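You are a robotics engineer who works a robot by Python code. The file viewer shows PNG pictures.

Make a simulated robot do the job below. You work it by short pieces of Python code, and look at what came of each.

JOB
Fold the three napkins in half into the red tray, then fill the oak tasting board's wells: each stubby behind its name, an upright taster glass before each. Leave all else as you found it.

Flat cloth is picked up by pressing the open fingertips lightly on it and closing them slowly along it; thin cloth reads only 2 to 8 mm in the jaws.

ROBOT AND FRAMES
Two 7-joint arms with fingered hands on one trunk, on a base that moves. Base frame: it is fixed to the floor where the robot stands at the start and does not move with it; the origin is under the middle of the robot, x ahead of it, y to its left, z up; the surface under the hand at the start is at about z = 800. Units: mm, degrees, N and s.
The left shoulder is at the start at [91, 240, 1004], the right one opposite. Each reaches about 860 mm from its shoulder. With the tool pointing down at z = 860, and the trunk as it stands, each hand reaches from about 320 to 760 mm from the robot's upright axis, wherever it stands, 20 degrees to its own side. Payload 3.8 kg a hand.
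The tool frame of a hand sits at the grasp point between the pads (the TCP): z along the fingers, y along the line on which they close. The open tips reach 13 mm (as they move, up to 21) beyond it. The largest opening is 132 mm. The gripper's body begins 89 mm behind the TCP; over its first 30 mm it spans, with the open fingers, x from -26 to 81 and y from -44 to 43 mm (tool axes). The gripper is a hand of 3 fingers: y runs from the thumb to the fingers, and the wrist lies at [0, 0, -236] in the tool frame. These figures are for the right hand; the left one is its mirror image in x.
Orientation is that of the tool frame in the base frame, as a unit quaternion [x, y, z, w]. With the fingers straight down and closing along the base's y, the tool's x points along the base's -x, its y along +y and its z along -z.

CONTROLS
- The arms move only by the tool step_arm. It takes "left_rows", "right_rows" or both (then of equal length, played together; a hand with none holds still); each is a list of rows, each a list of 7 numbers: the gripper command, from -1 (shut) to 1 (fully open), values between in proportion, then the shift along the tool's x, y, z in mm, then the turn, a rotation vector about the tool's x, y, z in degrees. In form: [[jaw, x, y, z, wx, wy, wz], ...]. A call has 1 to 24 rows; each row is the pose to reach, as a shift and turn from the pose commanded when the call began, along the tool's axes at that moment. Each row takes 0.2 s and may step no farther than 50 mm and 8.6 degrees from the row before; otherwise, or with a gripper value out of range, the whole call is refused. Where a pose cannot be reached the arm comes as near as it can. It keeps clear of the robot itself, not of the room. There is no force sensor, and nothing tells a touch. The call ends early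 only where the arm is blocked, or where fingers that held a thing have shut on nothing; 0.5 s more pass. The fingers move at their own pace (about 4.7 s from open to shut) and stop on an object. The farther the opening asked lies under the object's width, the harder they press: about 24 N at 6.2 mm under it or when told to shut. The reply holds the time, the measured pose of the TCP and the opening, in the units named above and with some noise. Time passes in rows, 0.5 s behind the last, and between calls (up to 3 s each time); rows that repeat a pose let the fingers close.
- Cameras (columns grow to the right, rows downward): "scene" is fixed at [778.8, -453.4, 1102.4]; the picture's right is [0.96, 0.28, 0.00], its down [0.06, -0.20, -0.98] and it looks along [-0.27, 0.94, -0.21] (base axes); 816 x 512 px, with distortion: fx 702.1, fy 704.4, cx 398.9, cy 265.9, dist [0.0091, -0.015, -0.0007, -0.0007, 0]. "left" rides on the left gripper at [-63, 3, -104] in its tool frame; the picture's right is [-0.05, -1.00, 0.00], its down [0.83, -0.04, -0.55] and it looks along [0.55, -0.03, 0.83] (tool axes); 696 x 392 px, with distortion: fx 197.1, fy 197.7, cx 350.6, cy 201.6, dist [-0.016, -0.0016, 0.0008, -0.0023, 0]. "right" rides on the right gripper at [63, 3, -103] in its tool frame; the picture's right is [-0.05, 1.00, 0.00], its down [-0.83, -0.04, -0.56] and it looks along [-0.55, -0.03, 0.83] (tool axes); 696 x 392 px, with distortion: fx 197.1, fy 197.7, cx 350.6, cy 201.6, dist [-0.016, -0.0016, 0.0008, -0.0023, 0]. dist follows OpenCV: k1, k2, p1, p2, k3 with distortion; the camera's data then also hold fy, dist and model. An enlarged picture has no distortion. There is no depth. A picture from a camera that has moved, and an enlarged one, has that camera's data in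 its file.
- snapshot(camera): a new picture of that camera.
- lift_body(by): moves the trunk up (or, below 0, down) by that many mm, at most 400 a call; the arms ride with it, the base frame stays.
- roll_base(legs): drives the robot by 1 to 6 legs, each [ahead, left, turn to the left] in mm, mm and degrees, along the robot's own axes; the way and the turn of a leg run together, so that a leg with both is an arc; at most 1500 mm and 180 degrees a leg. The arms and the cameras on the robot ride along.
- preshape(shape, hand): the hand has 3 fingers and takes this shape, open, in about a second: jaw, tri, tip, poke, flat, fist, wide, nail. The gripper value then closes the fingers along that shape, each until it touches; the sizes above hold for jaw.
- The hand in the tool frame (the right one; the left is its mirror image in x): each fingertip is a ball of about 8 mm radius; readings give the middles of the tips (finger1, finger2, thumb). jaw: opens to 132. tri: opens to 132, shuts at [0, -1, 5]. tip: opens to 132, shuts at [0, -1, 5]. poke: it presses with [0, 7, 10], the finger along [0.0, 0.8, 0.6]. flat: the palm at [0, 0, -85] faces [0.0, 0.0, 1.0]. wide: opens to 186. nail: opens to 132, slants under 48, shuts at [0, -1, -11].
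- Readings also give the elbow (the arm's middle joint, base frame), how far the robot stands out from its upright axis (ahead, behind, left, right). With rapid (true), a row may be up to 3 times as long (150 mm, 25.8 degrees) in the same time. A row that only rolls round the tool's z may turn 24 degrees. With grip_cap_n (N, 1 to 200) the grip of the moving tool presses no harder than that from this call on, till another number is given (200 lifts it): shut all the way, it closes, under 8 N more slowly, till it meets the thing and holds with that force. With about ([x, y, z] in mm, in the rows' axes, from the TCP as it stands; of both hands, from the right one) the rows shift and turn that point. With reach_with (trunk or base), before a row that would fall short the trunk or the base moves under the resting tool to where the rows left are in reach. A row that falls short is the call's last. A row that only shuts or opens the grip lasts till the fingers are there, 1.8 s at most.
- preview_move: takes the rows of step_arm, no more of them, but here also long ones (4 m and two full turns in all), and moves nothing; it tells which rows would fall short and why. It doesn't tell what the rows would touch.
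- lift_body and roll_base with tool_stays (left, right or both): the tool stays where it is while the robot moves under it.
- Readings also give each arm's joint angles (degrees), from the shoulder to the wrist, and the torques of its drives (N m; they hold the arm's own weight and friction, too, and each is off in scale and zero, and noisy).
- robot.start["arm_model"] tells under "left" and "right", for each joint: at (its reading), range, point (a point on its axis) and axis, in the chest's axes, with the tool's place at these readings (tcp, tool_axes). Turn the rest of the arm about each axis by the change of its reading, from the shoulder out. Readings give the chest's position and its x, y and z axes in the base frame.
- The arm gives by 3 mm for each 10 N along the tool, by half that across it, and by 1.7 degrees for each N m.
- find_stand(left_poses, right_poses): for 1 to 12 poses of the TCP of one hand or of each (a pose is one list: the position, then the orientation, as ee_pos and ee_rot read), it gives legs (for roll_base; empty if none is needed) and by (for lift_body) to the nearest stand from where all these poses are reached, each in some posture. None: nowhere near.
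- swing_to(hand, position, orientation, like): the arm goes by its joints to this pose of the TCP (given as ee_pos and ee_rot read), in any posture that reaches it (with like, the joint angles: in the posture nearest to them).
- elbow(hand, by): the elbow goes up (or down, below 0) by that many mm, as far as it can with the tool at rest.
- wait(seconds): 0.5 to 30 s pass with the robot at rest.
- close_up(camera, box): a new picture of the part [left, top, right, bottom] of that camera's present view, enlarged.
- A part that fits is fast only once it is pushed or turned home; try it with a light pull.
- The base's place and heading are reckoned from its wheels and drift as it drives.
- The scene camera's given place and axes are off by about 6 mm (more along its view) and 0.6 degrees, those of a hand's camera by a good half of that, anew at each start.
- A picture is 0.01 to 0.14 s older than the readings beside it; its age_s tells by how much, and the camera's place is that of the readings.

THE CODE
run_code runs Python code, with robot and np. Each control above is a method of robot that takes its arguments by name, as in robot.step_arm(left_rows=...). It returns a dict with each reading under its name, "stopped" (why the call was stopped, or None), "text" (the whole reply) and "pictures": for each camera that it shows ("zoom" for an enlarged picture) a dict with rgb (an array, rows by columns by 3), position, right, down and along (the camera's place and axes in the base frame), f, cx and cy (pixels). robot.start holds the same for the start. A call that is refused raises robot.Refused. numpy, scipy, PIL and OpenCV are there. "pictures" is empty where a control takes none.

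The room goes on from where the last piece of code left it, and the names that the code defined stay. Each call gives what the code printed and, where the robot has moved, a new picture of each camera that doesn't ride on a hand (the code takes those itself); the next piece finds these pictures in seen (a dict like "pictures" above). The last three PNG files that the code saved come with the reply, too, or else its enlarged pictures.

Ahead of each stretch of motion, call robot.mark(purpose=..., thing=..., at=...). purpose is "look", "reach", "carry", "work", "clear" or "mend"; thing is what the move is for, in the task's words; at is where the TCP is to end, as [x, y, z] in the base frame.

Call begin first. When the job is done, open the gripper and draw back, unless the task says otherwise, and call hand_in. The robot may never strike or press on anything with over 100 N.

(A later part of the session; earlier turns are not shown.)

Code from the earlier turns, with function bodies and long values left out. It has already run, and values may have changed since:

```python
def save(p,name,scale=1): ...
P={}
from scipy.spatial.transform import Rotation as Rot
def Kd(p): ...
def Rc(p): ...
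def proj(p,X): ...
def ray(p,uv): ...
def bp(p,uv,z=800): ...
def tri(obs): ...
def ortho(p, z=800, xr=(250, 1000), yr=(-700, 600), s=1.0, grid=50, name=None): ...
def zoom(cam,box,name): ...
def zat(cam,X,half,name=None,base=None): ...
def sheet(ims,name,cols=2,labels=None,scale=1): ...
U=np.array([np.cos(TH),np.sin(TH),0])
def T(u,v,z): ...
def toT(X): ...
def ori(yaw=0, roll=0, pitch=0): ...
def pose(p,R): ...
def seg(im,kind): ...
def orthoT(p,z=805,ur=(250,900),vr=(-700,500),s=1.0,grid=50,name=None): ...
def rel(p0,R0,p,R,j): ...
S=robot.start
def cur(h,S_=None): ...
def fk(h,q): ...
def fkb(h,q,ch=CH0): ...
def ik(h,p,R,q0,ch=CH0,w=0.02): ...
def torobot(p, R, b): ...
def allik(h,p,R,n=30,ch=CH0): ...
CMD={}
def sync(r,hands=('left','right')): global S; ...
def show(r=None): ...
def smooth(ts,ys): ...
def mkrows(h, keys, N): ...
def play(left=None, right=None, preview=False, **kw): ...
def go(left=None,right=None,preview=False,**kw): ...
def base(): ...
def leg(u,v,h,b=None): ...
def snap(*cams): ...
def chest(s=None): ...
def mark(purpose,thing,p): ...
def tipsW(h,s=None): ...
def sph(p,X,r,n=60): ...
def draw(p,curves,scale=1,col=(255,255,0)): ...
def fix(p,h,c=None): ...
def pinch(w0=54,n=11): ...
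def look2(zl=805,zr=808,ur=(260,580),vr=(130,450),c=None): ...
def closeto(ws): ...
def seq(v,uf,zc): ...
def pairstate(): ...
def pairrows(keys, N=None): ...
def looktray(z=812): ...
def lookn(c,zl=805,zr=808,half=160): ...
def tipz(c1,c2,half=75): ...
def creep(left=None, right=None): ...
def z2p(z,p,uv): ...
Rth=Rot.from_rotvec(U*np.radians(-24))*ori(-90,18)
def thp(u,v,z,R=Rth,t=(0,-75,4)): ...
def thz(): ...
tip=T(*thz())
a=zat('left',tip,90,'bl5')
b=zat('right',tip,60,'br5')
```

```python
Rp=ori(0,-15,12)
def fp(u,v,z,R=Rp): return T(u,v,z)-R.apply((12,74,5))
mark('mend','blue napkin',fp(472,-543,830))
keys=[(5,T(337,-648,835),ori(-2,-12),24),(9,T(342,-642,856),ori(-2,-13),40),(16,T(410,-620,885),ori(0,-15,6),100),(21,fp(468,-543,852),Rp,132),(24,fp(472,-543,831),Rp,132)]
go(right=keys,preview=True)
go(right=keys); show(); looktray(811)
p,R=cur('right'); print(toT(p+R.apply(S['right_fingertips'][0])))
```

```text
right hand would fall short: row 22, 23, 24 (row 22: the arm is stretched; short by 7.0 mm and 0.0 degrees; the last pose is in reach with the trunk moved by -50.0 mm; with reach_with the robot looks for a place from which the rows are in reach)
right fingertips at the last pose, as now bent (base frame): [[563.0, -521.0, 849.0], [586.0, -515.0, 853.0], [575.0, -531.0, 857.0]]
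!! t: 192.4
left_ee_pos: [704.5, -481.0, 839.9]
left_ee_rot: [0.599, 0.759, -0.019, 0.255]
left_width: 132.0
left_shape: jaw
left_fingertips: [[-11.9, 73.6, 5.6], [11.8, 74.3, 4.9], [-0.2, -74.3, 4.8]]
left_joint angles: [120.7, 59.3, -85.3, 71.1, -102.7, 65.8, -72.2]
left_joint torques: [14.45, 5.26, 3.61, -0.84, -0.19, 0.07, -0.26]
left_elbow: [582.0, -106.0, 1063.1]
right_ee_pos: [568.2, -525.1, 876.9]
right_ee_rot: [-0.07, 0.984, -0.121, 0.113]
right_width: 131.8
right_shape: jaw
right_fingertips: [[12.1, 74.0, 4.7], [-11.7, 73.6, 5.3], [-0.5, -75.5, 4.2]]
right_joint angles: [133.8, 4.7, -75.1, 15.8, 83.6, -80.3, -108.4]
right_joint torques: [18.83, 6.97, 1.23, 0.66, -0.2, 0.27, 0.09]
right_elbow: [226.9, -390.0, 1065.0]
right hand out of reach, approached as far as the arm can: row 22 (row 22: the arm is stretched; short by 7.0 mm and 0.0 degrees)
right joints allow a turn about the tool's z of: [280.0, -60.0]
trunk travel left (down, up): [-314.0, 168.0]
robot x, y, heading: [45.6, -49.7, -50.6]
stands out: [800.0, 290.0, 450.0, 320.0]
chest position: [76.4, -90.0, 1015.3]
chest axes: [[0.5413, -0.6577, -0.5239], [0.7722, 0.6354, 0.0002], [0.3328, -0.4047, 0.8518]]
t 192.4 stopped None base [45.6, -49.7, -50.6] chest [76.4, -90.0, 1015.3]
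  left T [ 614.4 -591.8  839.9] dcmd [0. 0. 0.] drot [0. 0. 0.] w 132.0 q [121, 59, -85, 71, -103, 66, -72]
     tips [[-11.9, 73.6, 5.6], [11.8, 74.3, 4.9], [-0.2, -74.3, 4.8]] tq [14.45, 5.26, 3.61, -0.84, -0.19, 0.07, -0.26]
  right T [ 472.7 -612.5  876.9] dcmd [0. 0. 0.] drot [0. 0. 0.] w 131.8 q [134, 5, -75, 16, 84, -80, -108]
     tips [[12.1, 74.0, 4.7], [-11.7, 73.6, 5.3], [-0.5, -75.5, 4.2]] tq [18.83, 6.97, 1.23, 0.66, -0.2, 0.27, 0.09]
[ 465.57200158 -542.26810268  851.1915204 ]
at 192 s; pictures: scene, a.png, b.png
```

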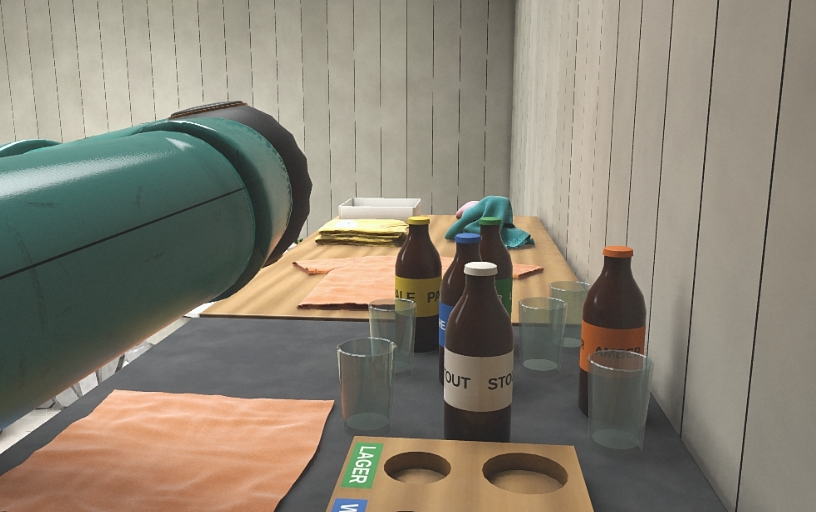

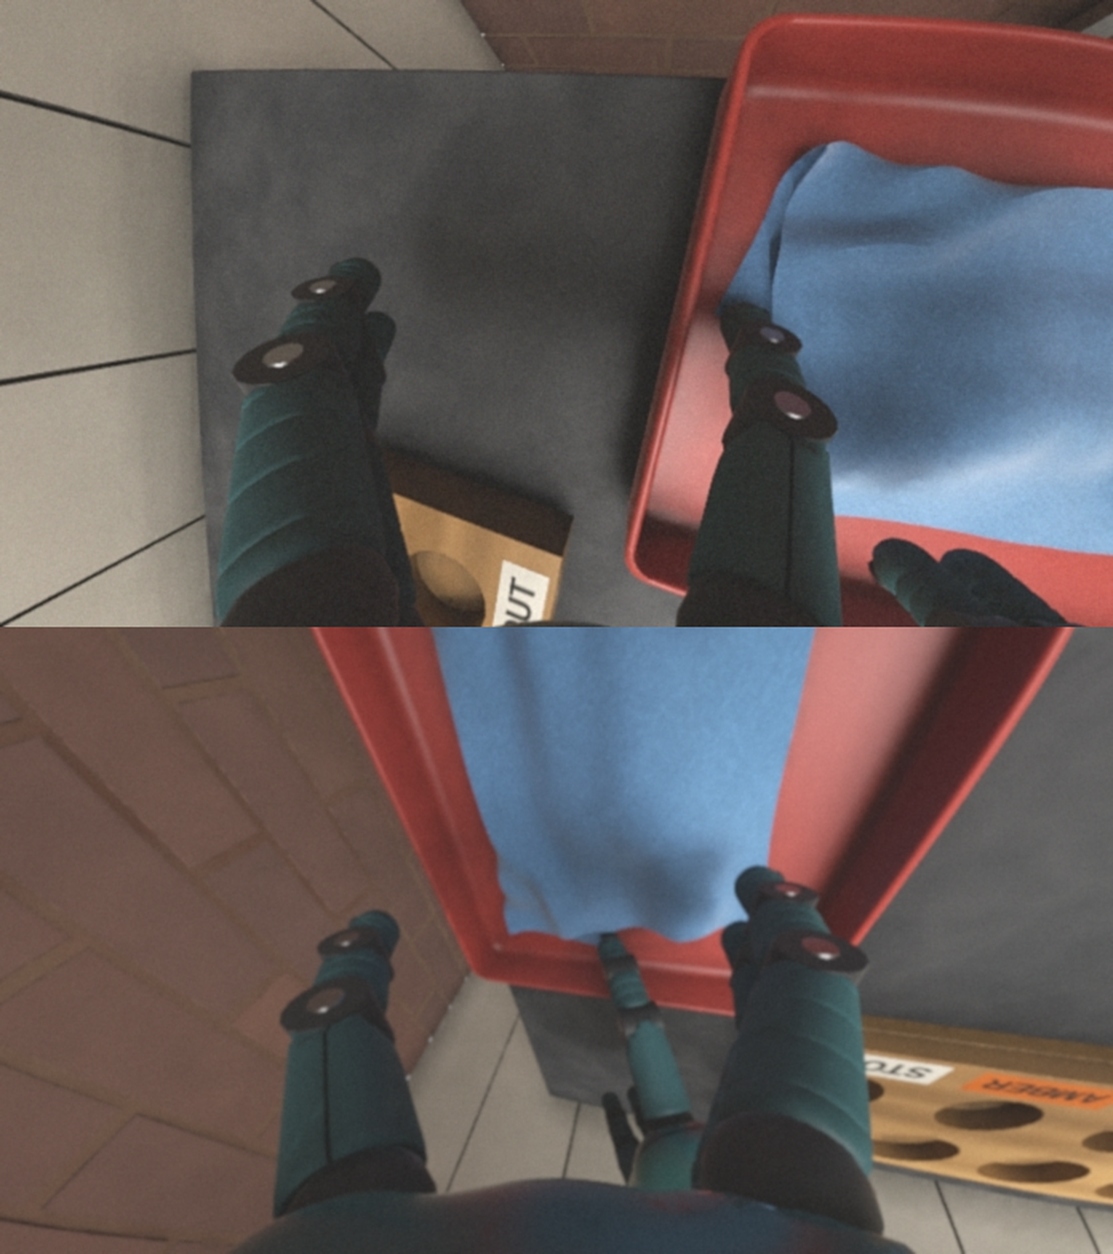

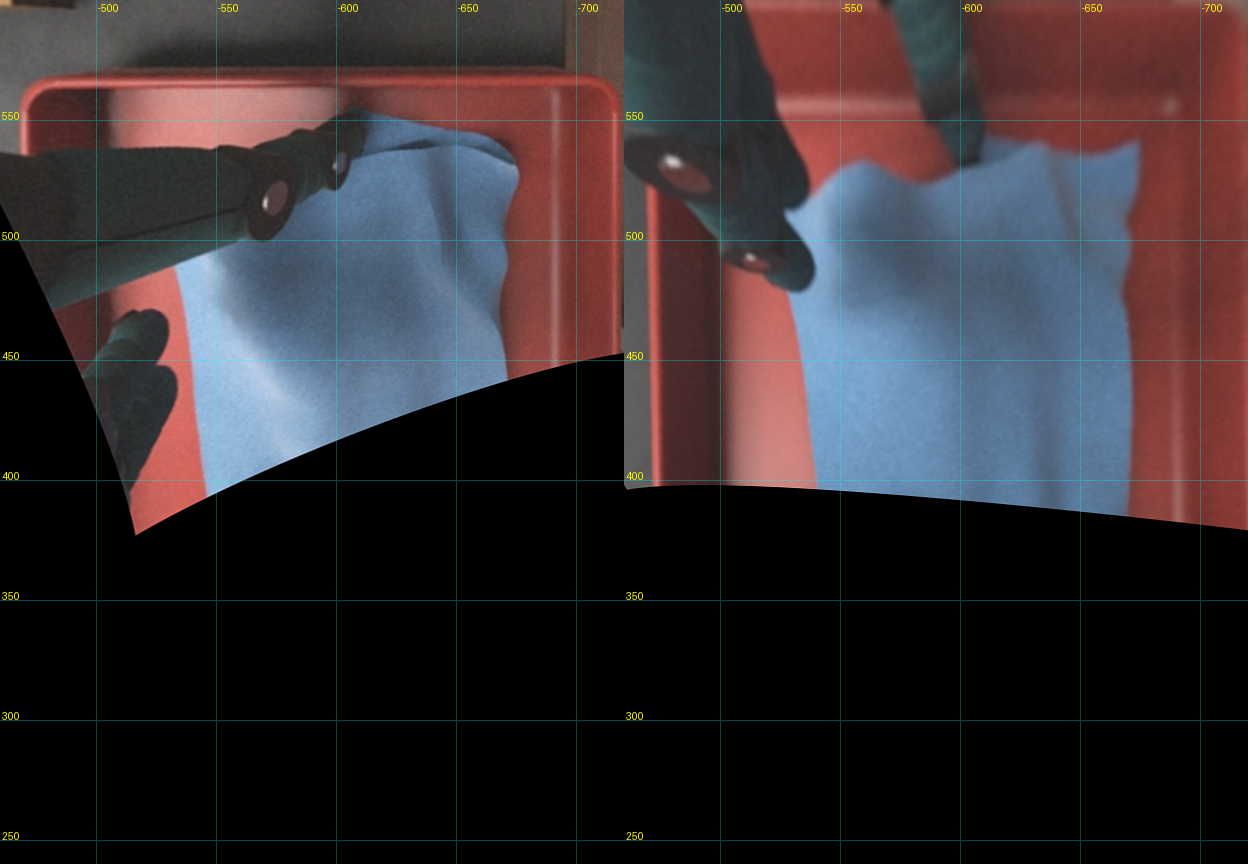

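```python
CMD['left']=(thp(545,-603,813.8),Rth)
Rp=ori(0,-15,21)
def fp(u,v,z): return T(u,v,z)-Rp.apply((12,74,5))
def ok(left=None,right=None):
    N=int(max(k[-1][0] for k in(left,right) if k))
    args={}
    for h,k in(('left',left),('right',right)):
        if k:
            s=mkrows(h,k,N)
            if len(s)>24: s=[s[int(round(i))] for i in np.linspace(0,len(s)-1,24)]
            args[h+'_rows']=[rel(*CMD[h],p,R,w/66-1) for p,R,w in s]
    t=robot.preview_move(**args)['text']
    good='every row is in reach' in t
    if not good: print(t)
    return good
keys=[(4,fp(470,-541,830),Rp,132),(7,fp(472,-541,818),Rp,132)]
mark('mend','blue napkin',fp(472,-541,818))
if ok(right=keys):
    go(right=keys); show(); looktray(811)
    p,R=cur('right'); print(toT(p+R.apply(S['right_fingertips'][0])))
```

```text
t 194.2 stopped None base [45.6, -49.7, -50.6] chest [76.4, -89.8, 1014.4]
  left T [ 614.2 -591.6  839.7] dcmd [-0.9  0.4  1.3] drot [-0.3  0.3  0. ] w 131.0 q [122, 59, -87, 71, -102, 65, -72]
     tips [[-11.9, 73.6, 5.6], [11.8, 74.3, 4.9], [-0.2, -74.3, 4.8]] tq [14.98, 5.34, 3.76, -1.03, -0.27, 0.08, -0.25]
  right T [ 474.8 -610.6  845.4] dcmd [0.2 0.5 0.7] drot [ 0.  -0.2 -0.2] w 131.8 q [127, 20, -78, 49, 81, -70, -89]
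     tips [[12.1, 74.0, 4.7], [-11.7, 73.6, 5.3], [-0.5, -75.5, 4.2]] tq [18.29, 4.74, 4.07, 0.13, -0.08, 0.17, -0.02]
[ 472.32703402 -540.36932061  818.92406108]
at 194 s; pictures: scene, a.png, b.png
```

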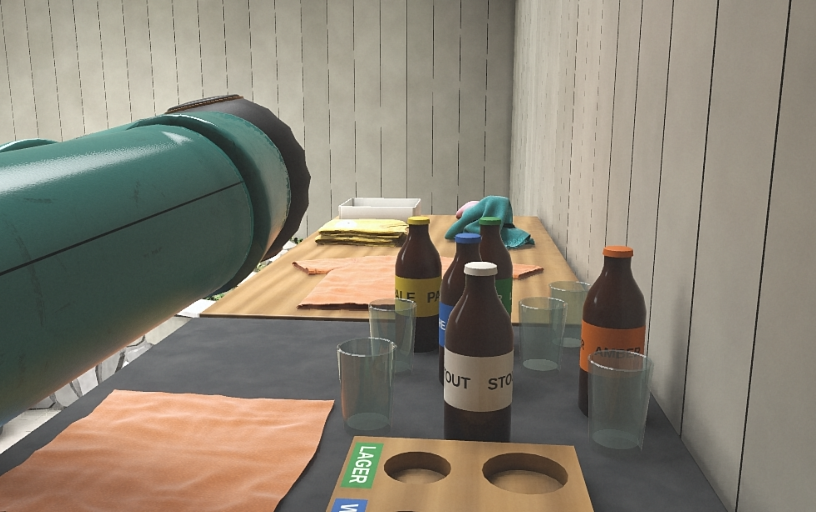

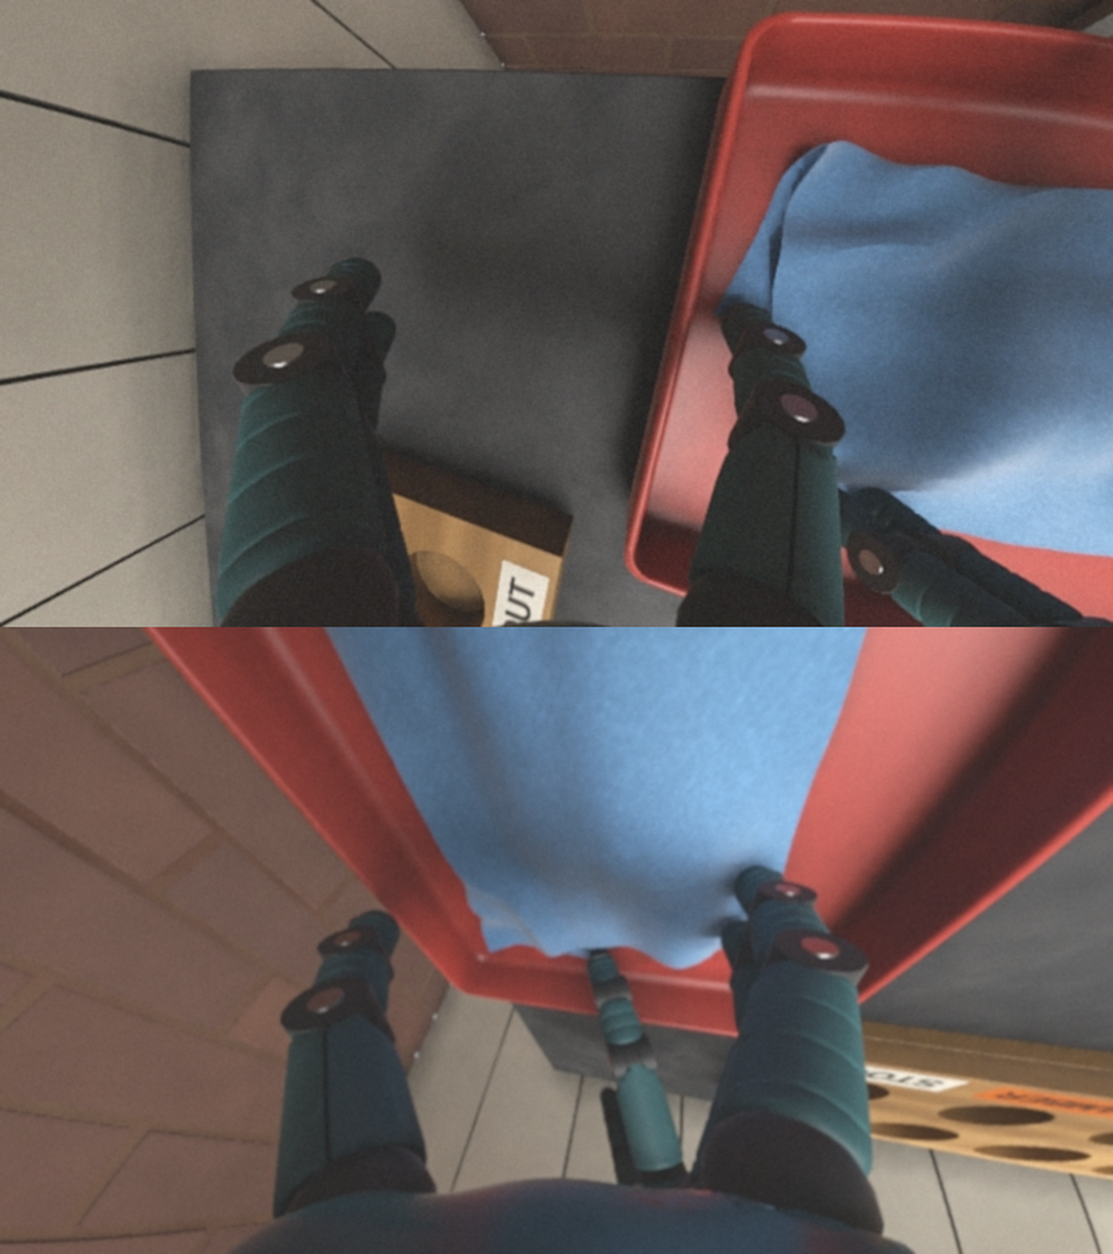

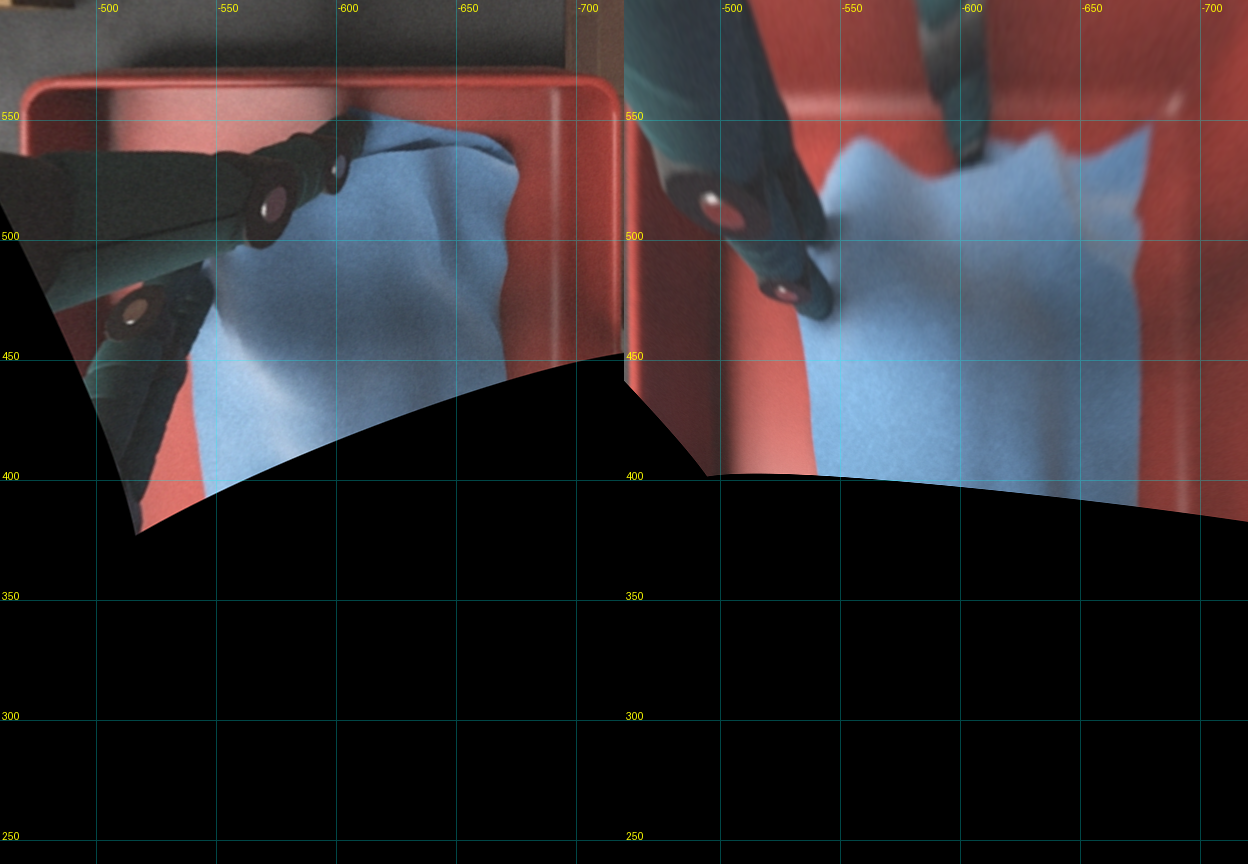

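```python
mark('mend','blue napkin',thp(544,-556,814))
kl=[(10,thp(544,-556,813.8),Rth,132)]; kr=[(2,fp(472,-542,817.3),Rp,132),(10,fp(473,-548,817.3),Rp,132)]
if ok(kl,kr):
    go(kl,kr); show(); looktray(811); print(thz())
```

```text
t 196.6 stopped None base [45.6, -49.7, -50.6] chest [76.4, -89.8, 1014.4]
  left T [ 613.8 -545.7  839.1] dcmd [-0.3 -0.7  0.7] drot [-0.3  0.3  0. ] w 130.5 q [121, 68, -87, 85, -104, 66, -67]
     tips [[-11.9, 73.6, 5.6], [11.8, 74.3, 4.9], [-0.2, -74.3, 4.8]] tq [12.99, 4.63, 3.82, -1.35, -0.25, 0.25, -0.27]
  right T [ 475.4 -617.7  844.8] dcmd [-0.2  0.4  0.8] drot [ 0.4 -0.1 -0.1] w 131.5 q [127, 20, -78, 46, 82, -70, -91]
     tips [[12.0, 72.3, 5.1], [-11.7, 73.6, 5.3], [-0.5, -75.5, 4.2]] tq [18.36, 5.3, 3.16, 0.01, -0.56, 0.21, 0.01]
[ 544.4634208  -557.22189481  814.50721814]
at 197 s; pictures: scene, a.png, b.png
```

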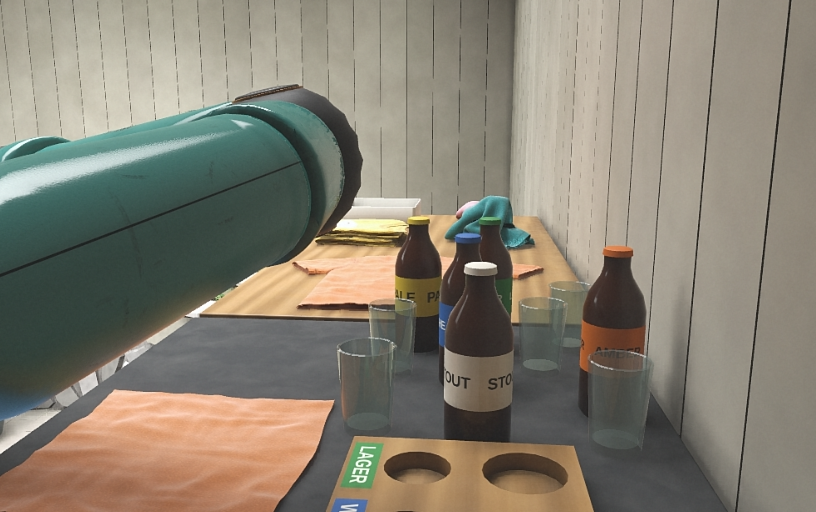

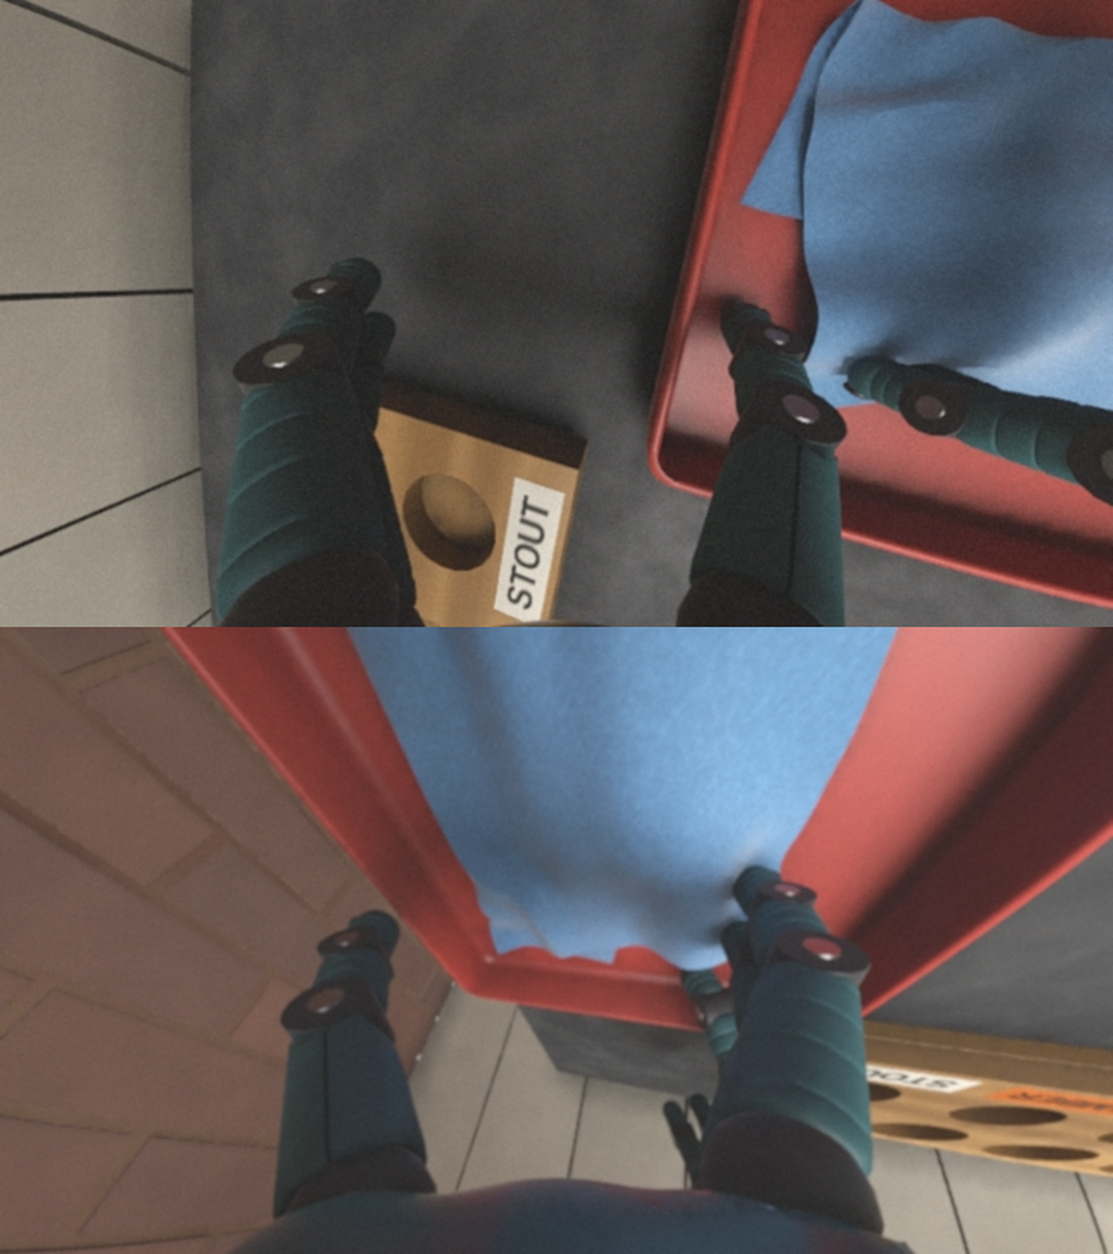

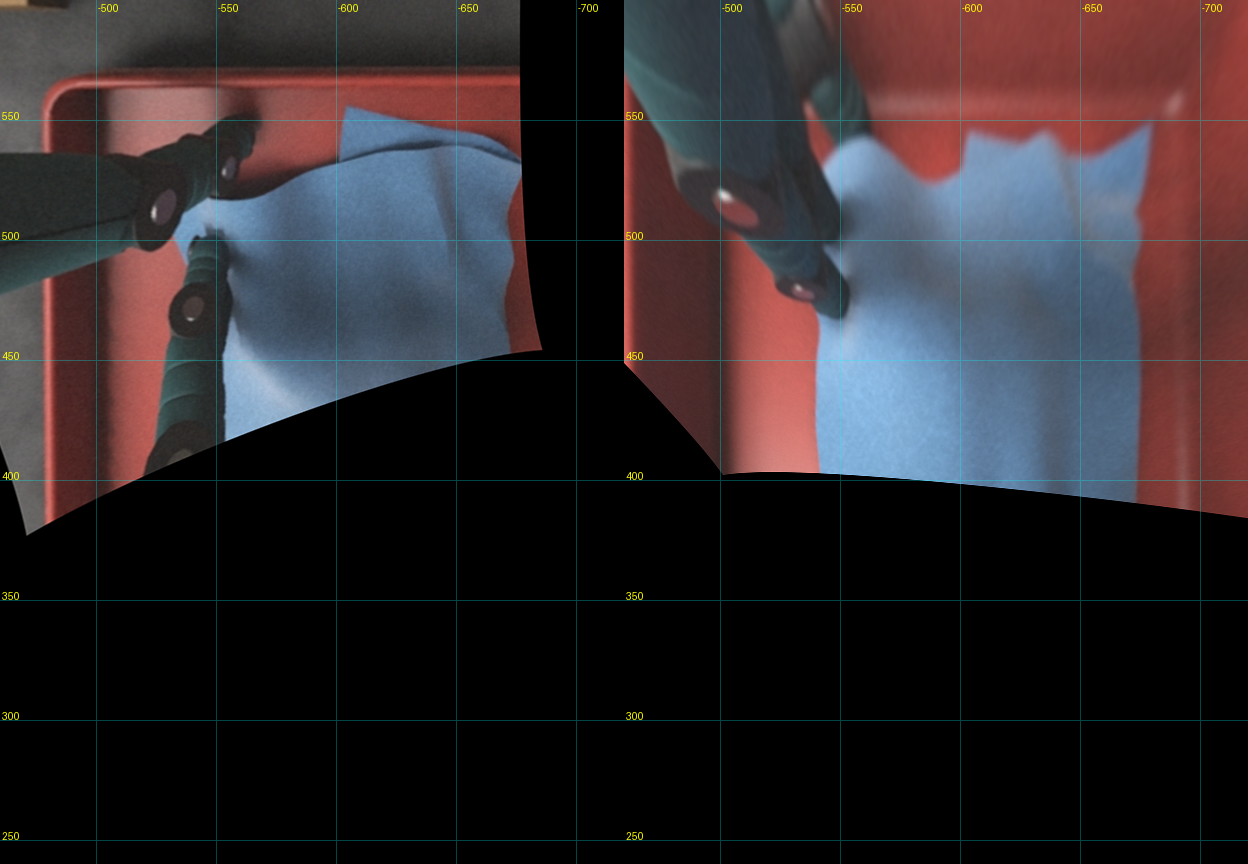

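```python
mark('mend','blue napkin',thp(544.5,-617,813))
kl=[(2,thp(546,-560,826),Rth,132),(6,thp(546,-612,828),Rth,132),(8,thp(545,-617,820),Rth,132),(10,thp(544.5,-617,813.2),Rth,132)]
if ok(kl):
    go(kl); show(); print(thz()); snap('left')
    orthoT(fix(P['left'],'left'),809,(460,600),(-720,-480),s=4,grid=20,name='b.png')
```

```text
t 199.1 stopped None base [45.6, -49.8, -50.6] chest [76.3, -89.7, 1014.4]
  left T [ 614.4 -606.4  840. ] dcmd [-0.2 -0.4  2.2] drot [-0.3  0.2 -0. ] w 132.0 q [121, 56, -86, 66, -102, 65, -74]
     tips [[-11.9, 73.6, 5.6], [11.8, 74.3, 4.9], [-0.2, -74.3, 4.8]] tq [14.91, 4.58, 3.49, -1.15, -0.07, -0.1, -0.19]
  right T [ 475.4 -618.2  845.3] dcmd [-0.3 -0.   1.3] drot [ 0.3 -0.1 -0.2] w 131.8 q [127, 20, -78, 46, 82, -70, -91]
     tips [[12.5, 72.7, 5.6], [-11.7, 73.6, 5.3], [-0.5, -75.5, 4.2]] tq [17.75, 4.63, 3.37, 0.28, -0.11, 0.13, -0.02]
[ 545.07174886 -617.92695657  815.30064347]
at 199 s; pictures: scene, b.png
```

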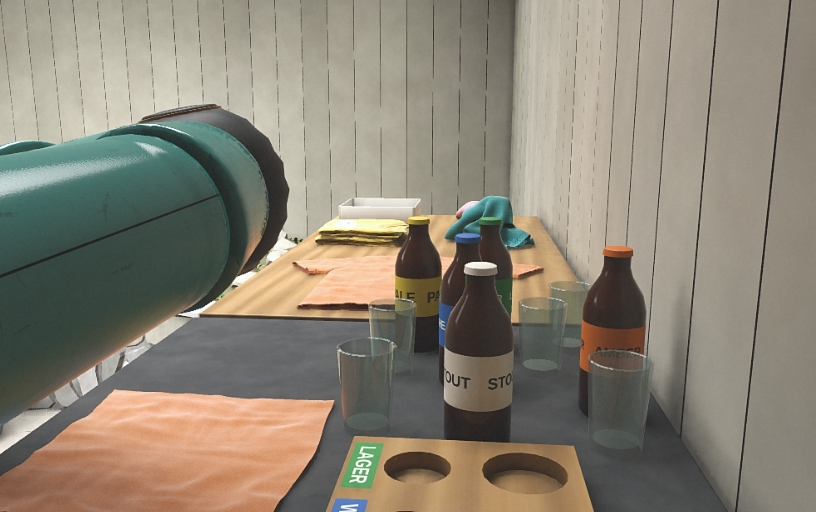

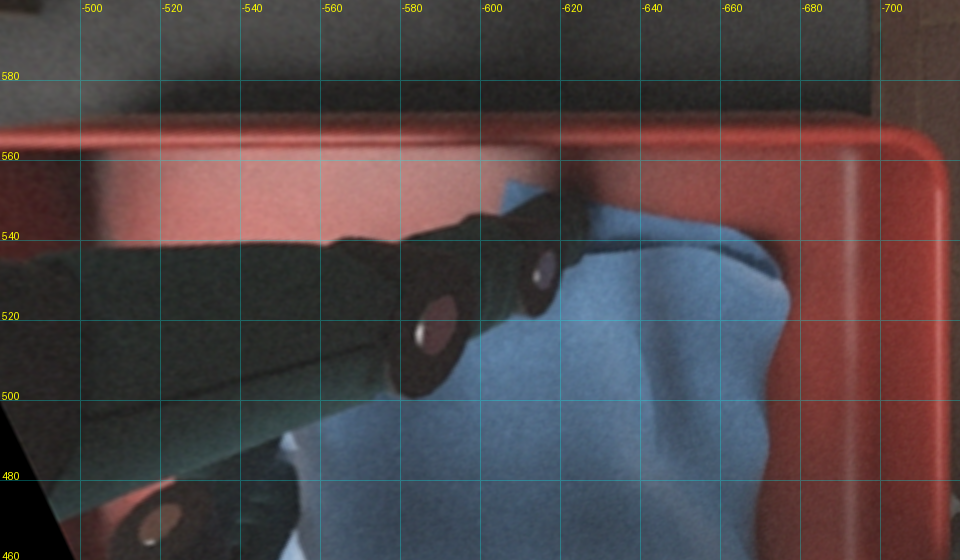

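```python
mark('mend','blue napkin',thp(533,-563,813.5))
kl=[(6,thp(540,-590,813.5),Rth,132),(12,thp(533,-563,813.5),Rth,132)]; kr=[(12,fp(476,-551,817.3),Rp,132)]
if ok(kl,kr):
    go(kl,kr); show(); looktray(811); print(thz())
```

```text
t 202.0 stopped None base [45.6, -49.7, -50.6] chest [76.7, -90.0, 1013.9]
  left T [ 603.1 -552.9  839.6] dcmd [ 0.  -0.9  1.5] drot [-0.4  0.2  0.1] w 132.0 q [122, 67, -88, 84, -104, 66, -65]
     tips [[-11.9, 73.6, 5.6], [11.8, 74.3, 4.9], [-0.3, -76.5, 4.5]] tq [13.23, 4.19, 3.79, -1.34, -0.11, 0.23, -0.26]
  right T [ 478.5 -620.3  844.6] dcmd [-0.2  0.9  0.6] drot [ 0.3 -0.1 -0. ] w 131.5 q [127, 19, -77, 44, 82, -70, -93]
     tips [[11.5, 73.2, 5.7], [-11.7, 73.6, 5.3], [-0.5, -75.5, 4.2]] tq [18.18, 5.67, 3.17, 0.02, -0.49, 0.21, 0.01]
[ 531.67042129 -564.86027913  814.64071563]
at 202 s; pictures: scene, a.png, b.png
```

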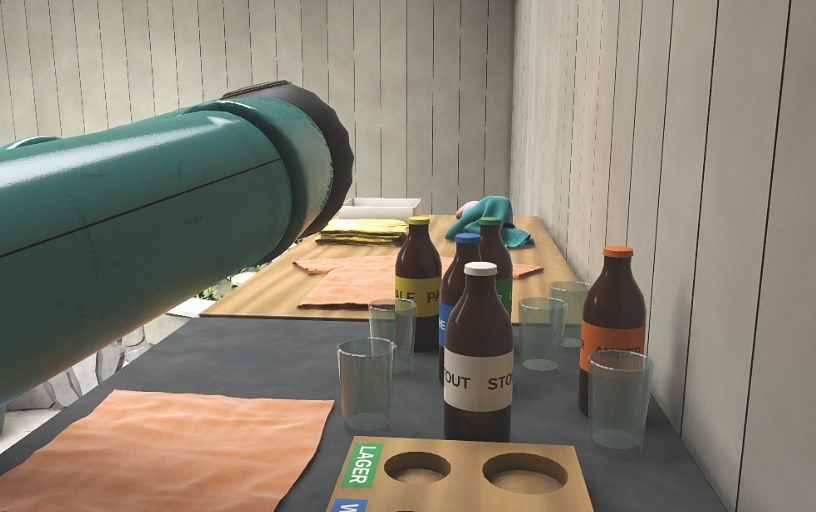

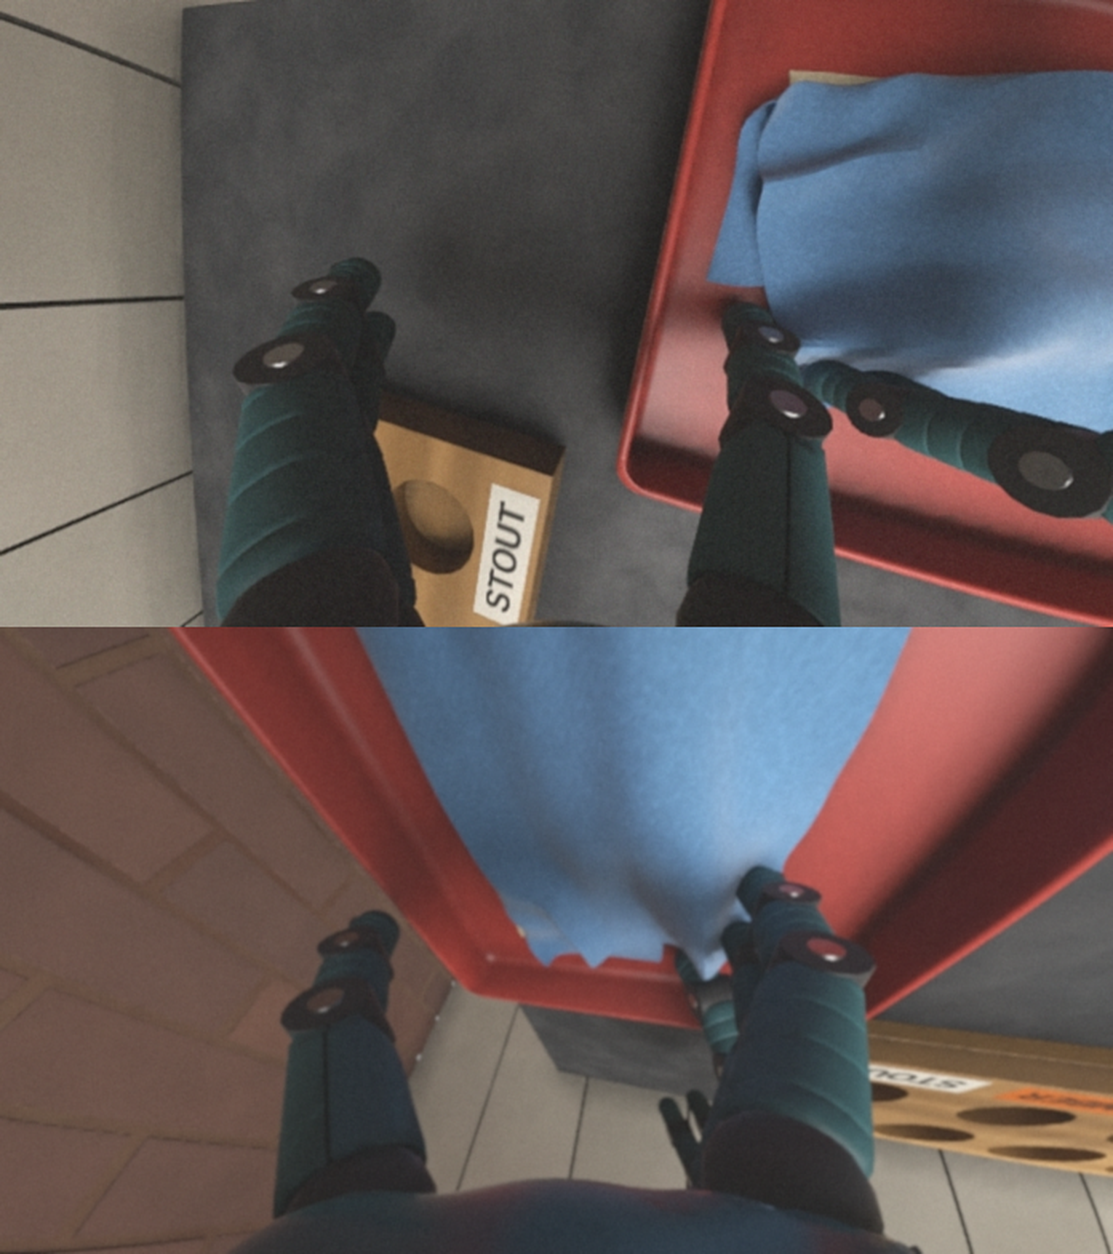

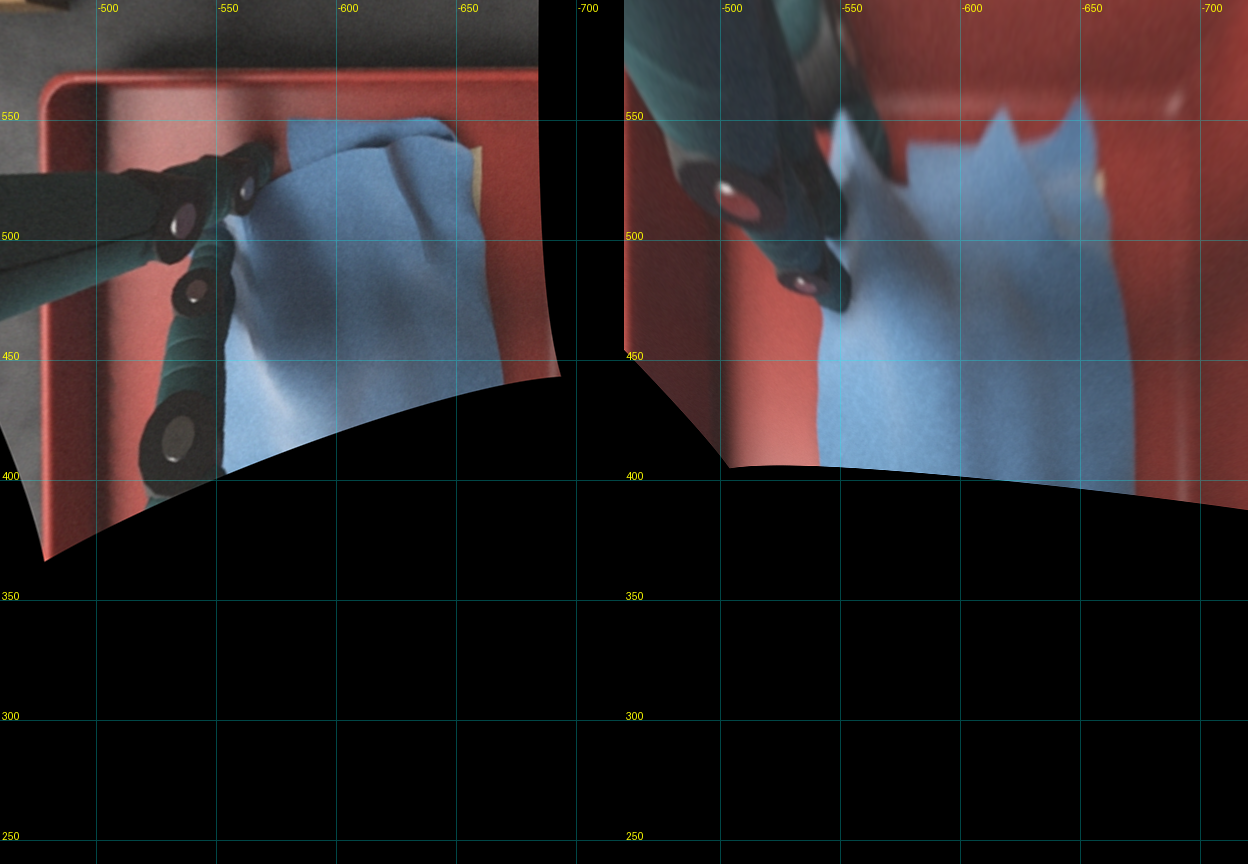

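```python
mark('mend','blue napkin',T(515,-615,890))
kl=[(3,thp(535,-563,836),Rth,132),(7,T(590,-575,900),Rot.from_rotvec(U*np.radians(-22))*ori(-70,12),105),(18,T(515,-615,890),ori(0,-14),44)]
kr=[(3,fp(474,-549,840),Rp,132),(9,T(410,-610,905),ori(0,-14,12),110),(18,T(345,-600,925),ori(0,-10,0),60)]
if ok(kl,kr):
    go(kl,kr); show(); looktray(813)
```

```text
t 206.1 stopped None base [45.6, -49.7, -50.6] chest [76.7, -89.9, 1016.0]
  left T [ 515.5 -615.4  890.1] dcmd [ 0.5 -0.4  0.1] drot [ 0.1 -0.1 -0.2] w 40.8 q [127, 46, -80, 50, -82, 82, 3]
     tips [[-12.0, 27.8, 4.6], [12.2, 29.0, 4.8], [-0.2, -26.3, 2.3]] tq [18.46, 5.02, 3.67, -1.08, -0.02, -0.12, 0.09]
  right T [ 345.3 -599.8  925. ] dcmd [0.3 0.2 0. ] drot [ 0.1 -0.3 -0.2] w 51.5 q [134, 32, -76, 60, 92, -98, -93]
     tips [[12.4, 33.8, 5.5], [-11.8, 33.9, 5.2], [-0.2, -33.0, 3.2]] tq [18.27, 5.04, 4.56, -0.5, -0.22, 0.04, 0.0]
at 206 s; pictures: scene, a.png, b.png
```

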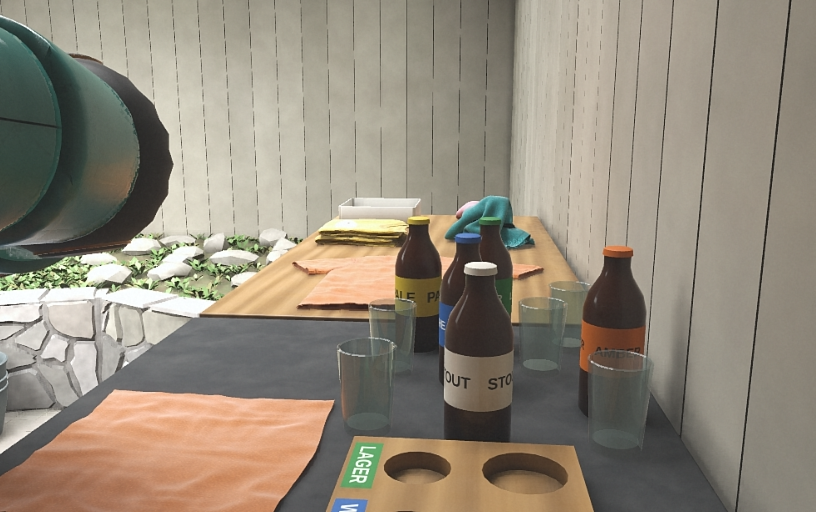

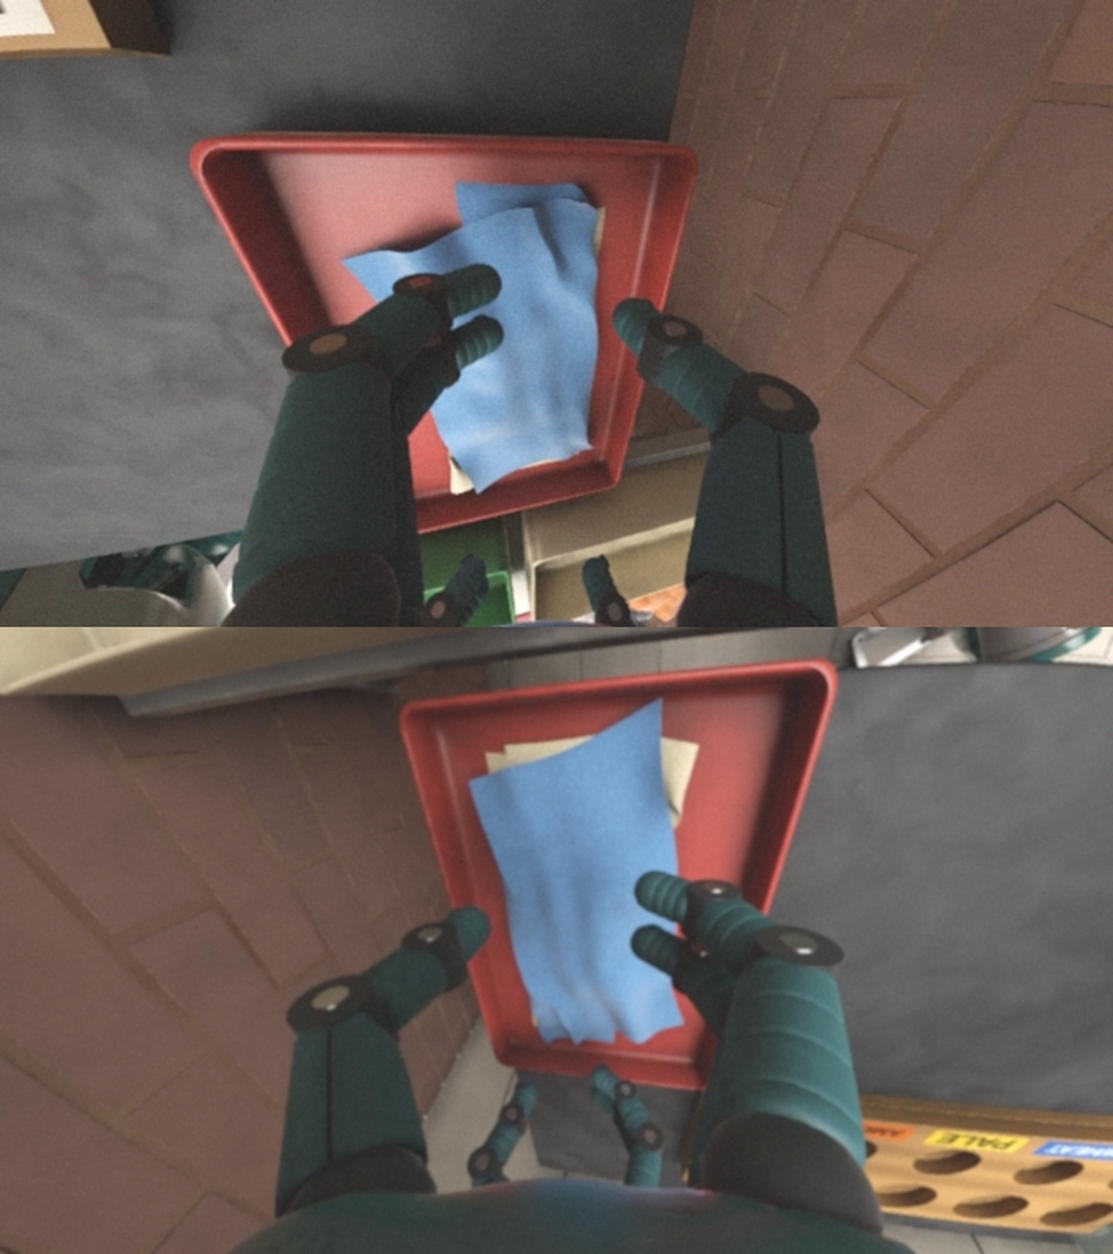

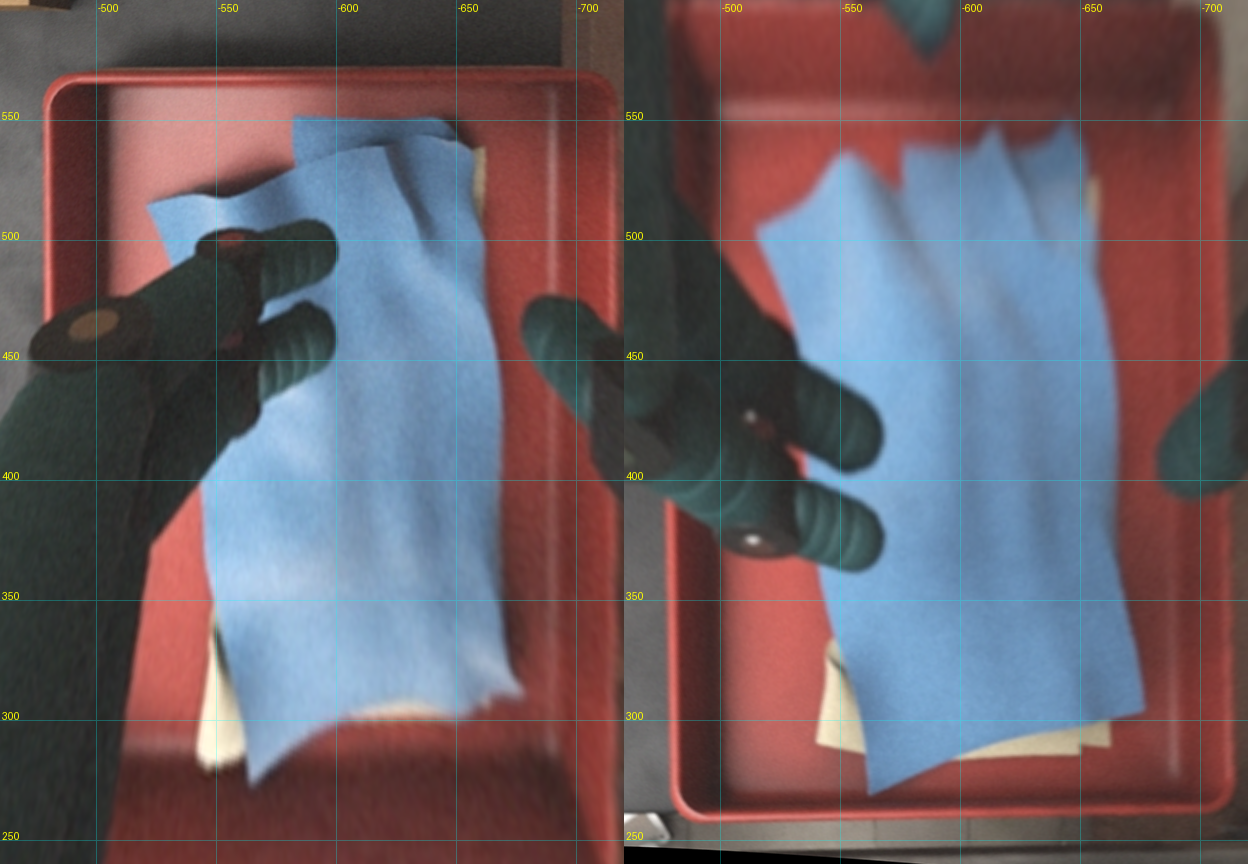

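```python
a=zat('left',T(525,-610,815),75,'bl6'); b=zat('right',T(525,-610,815),50,'br6')
sheet([a['rgb'],b['rgb']],'a.png',1,scale=1.8)
```

```text
at 206 s; pictures: a.png
```

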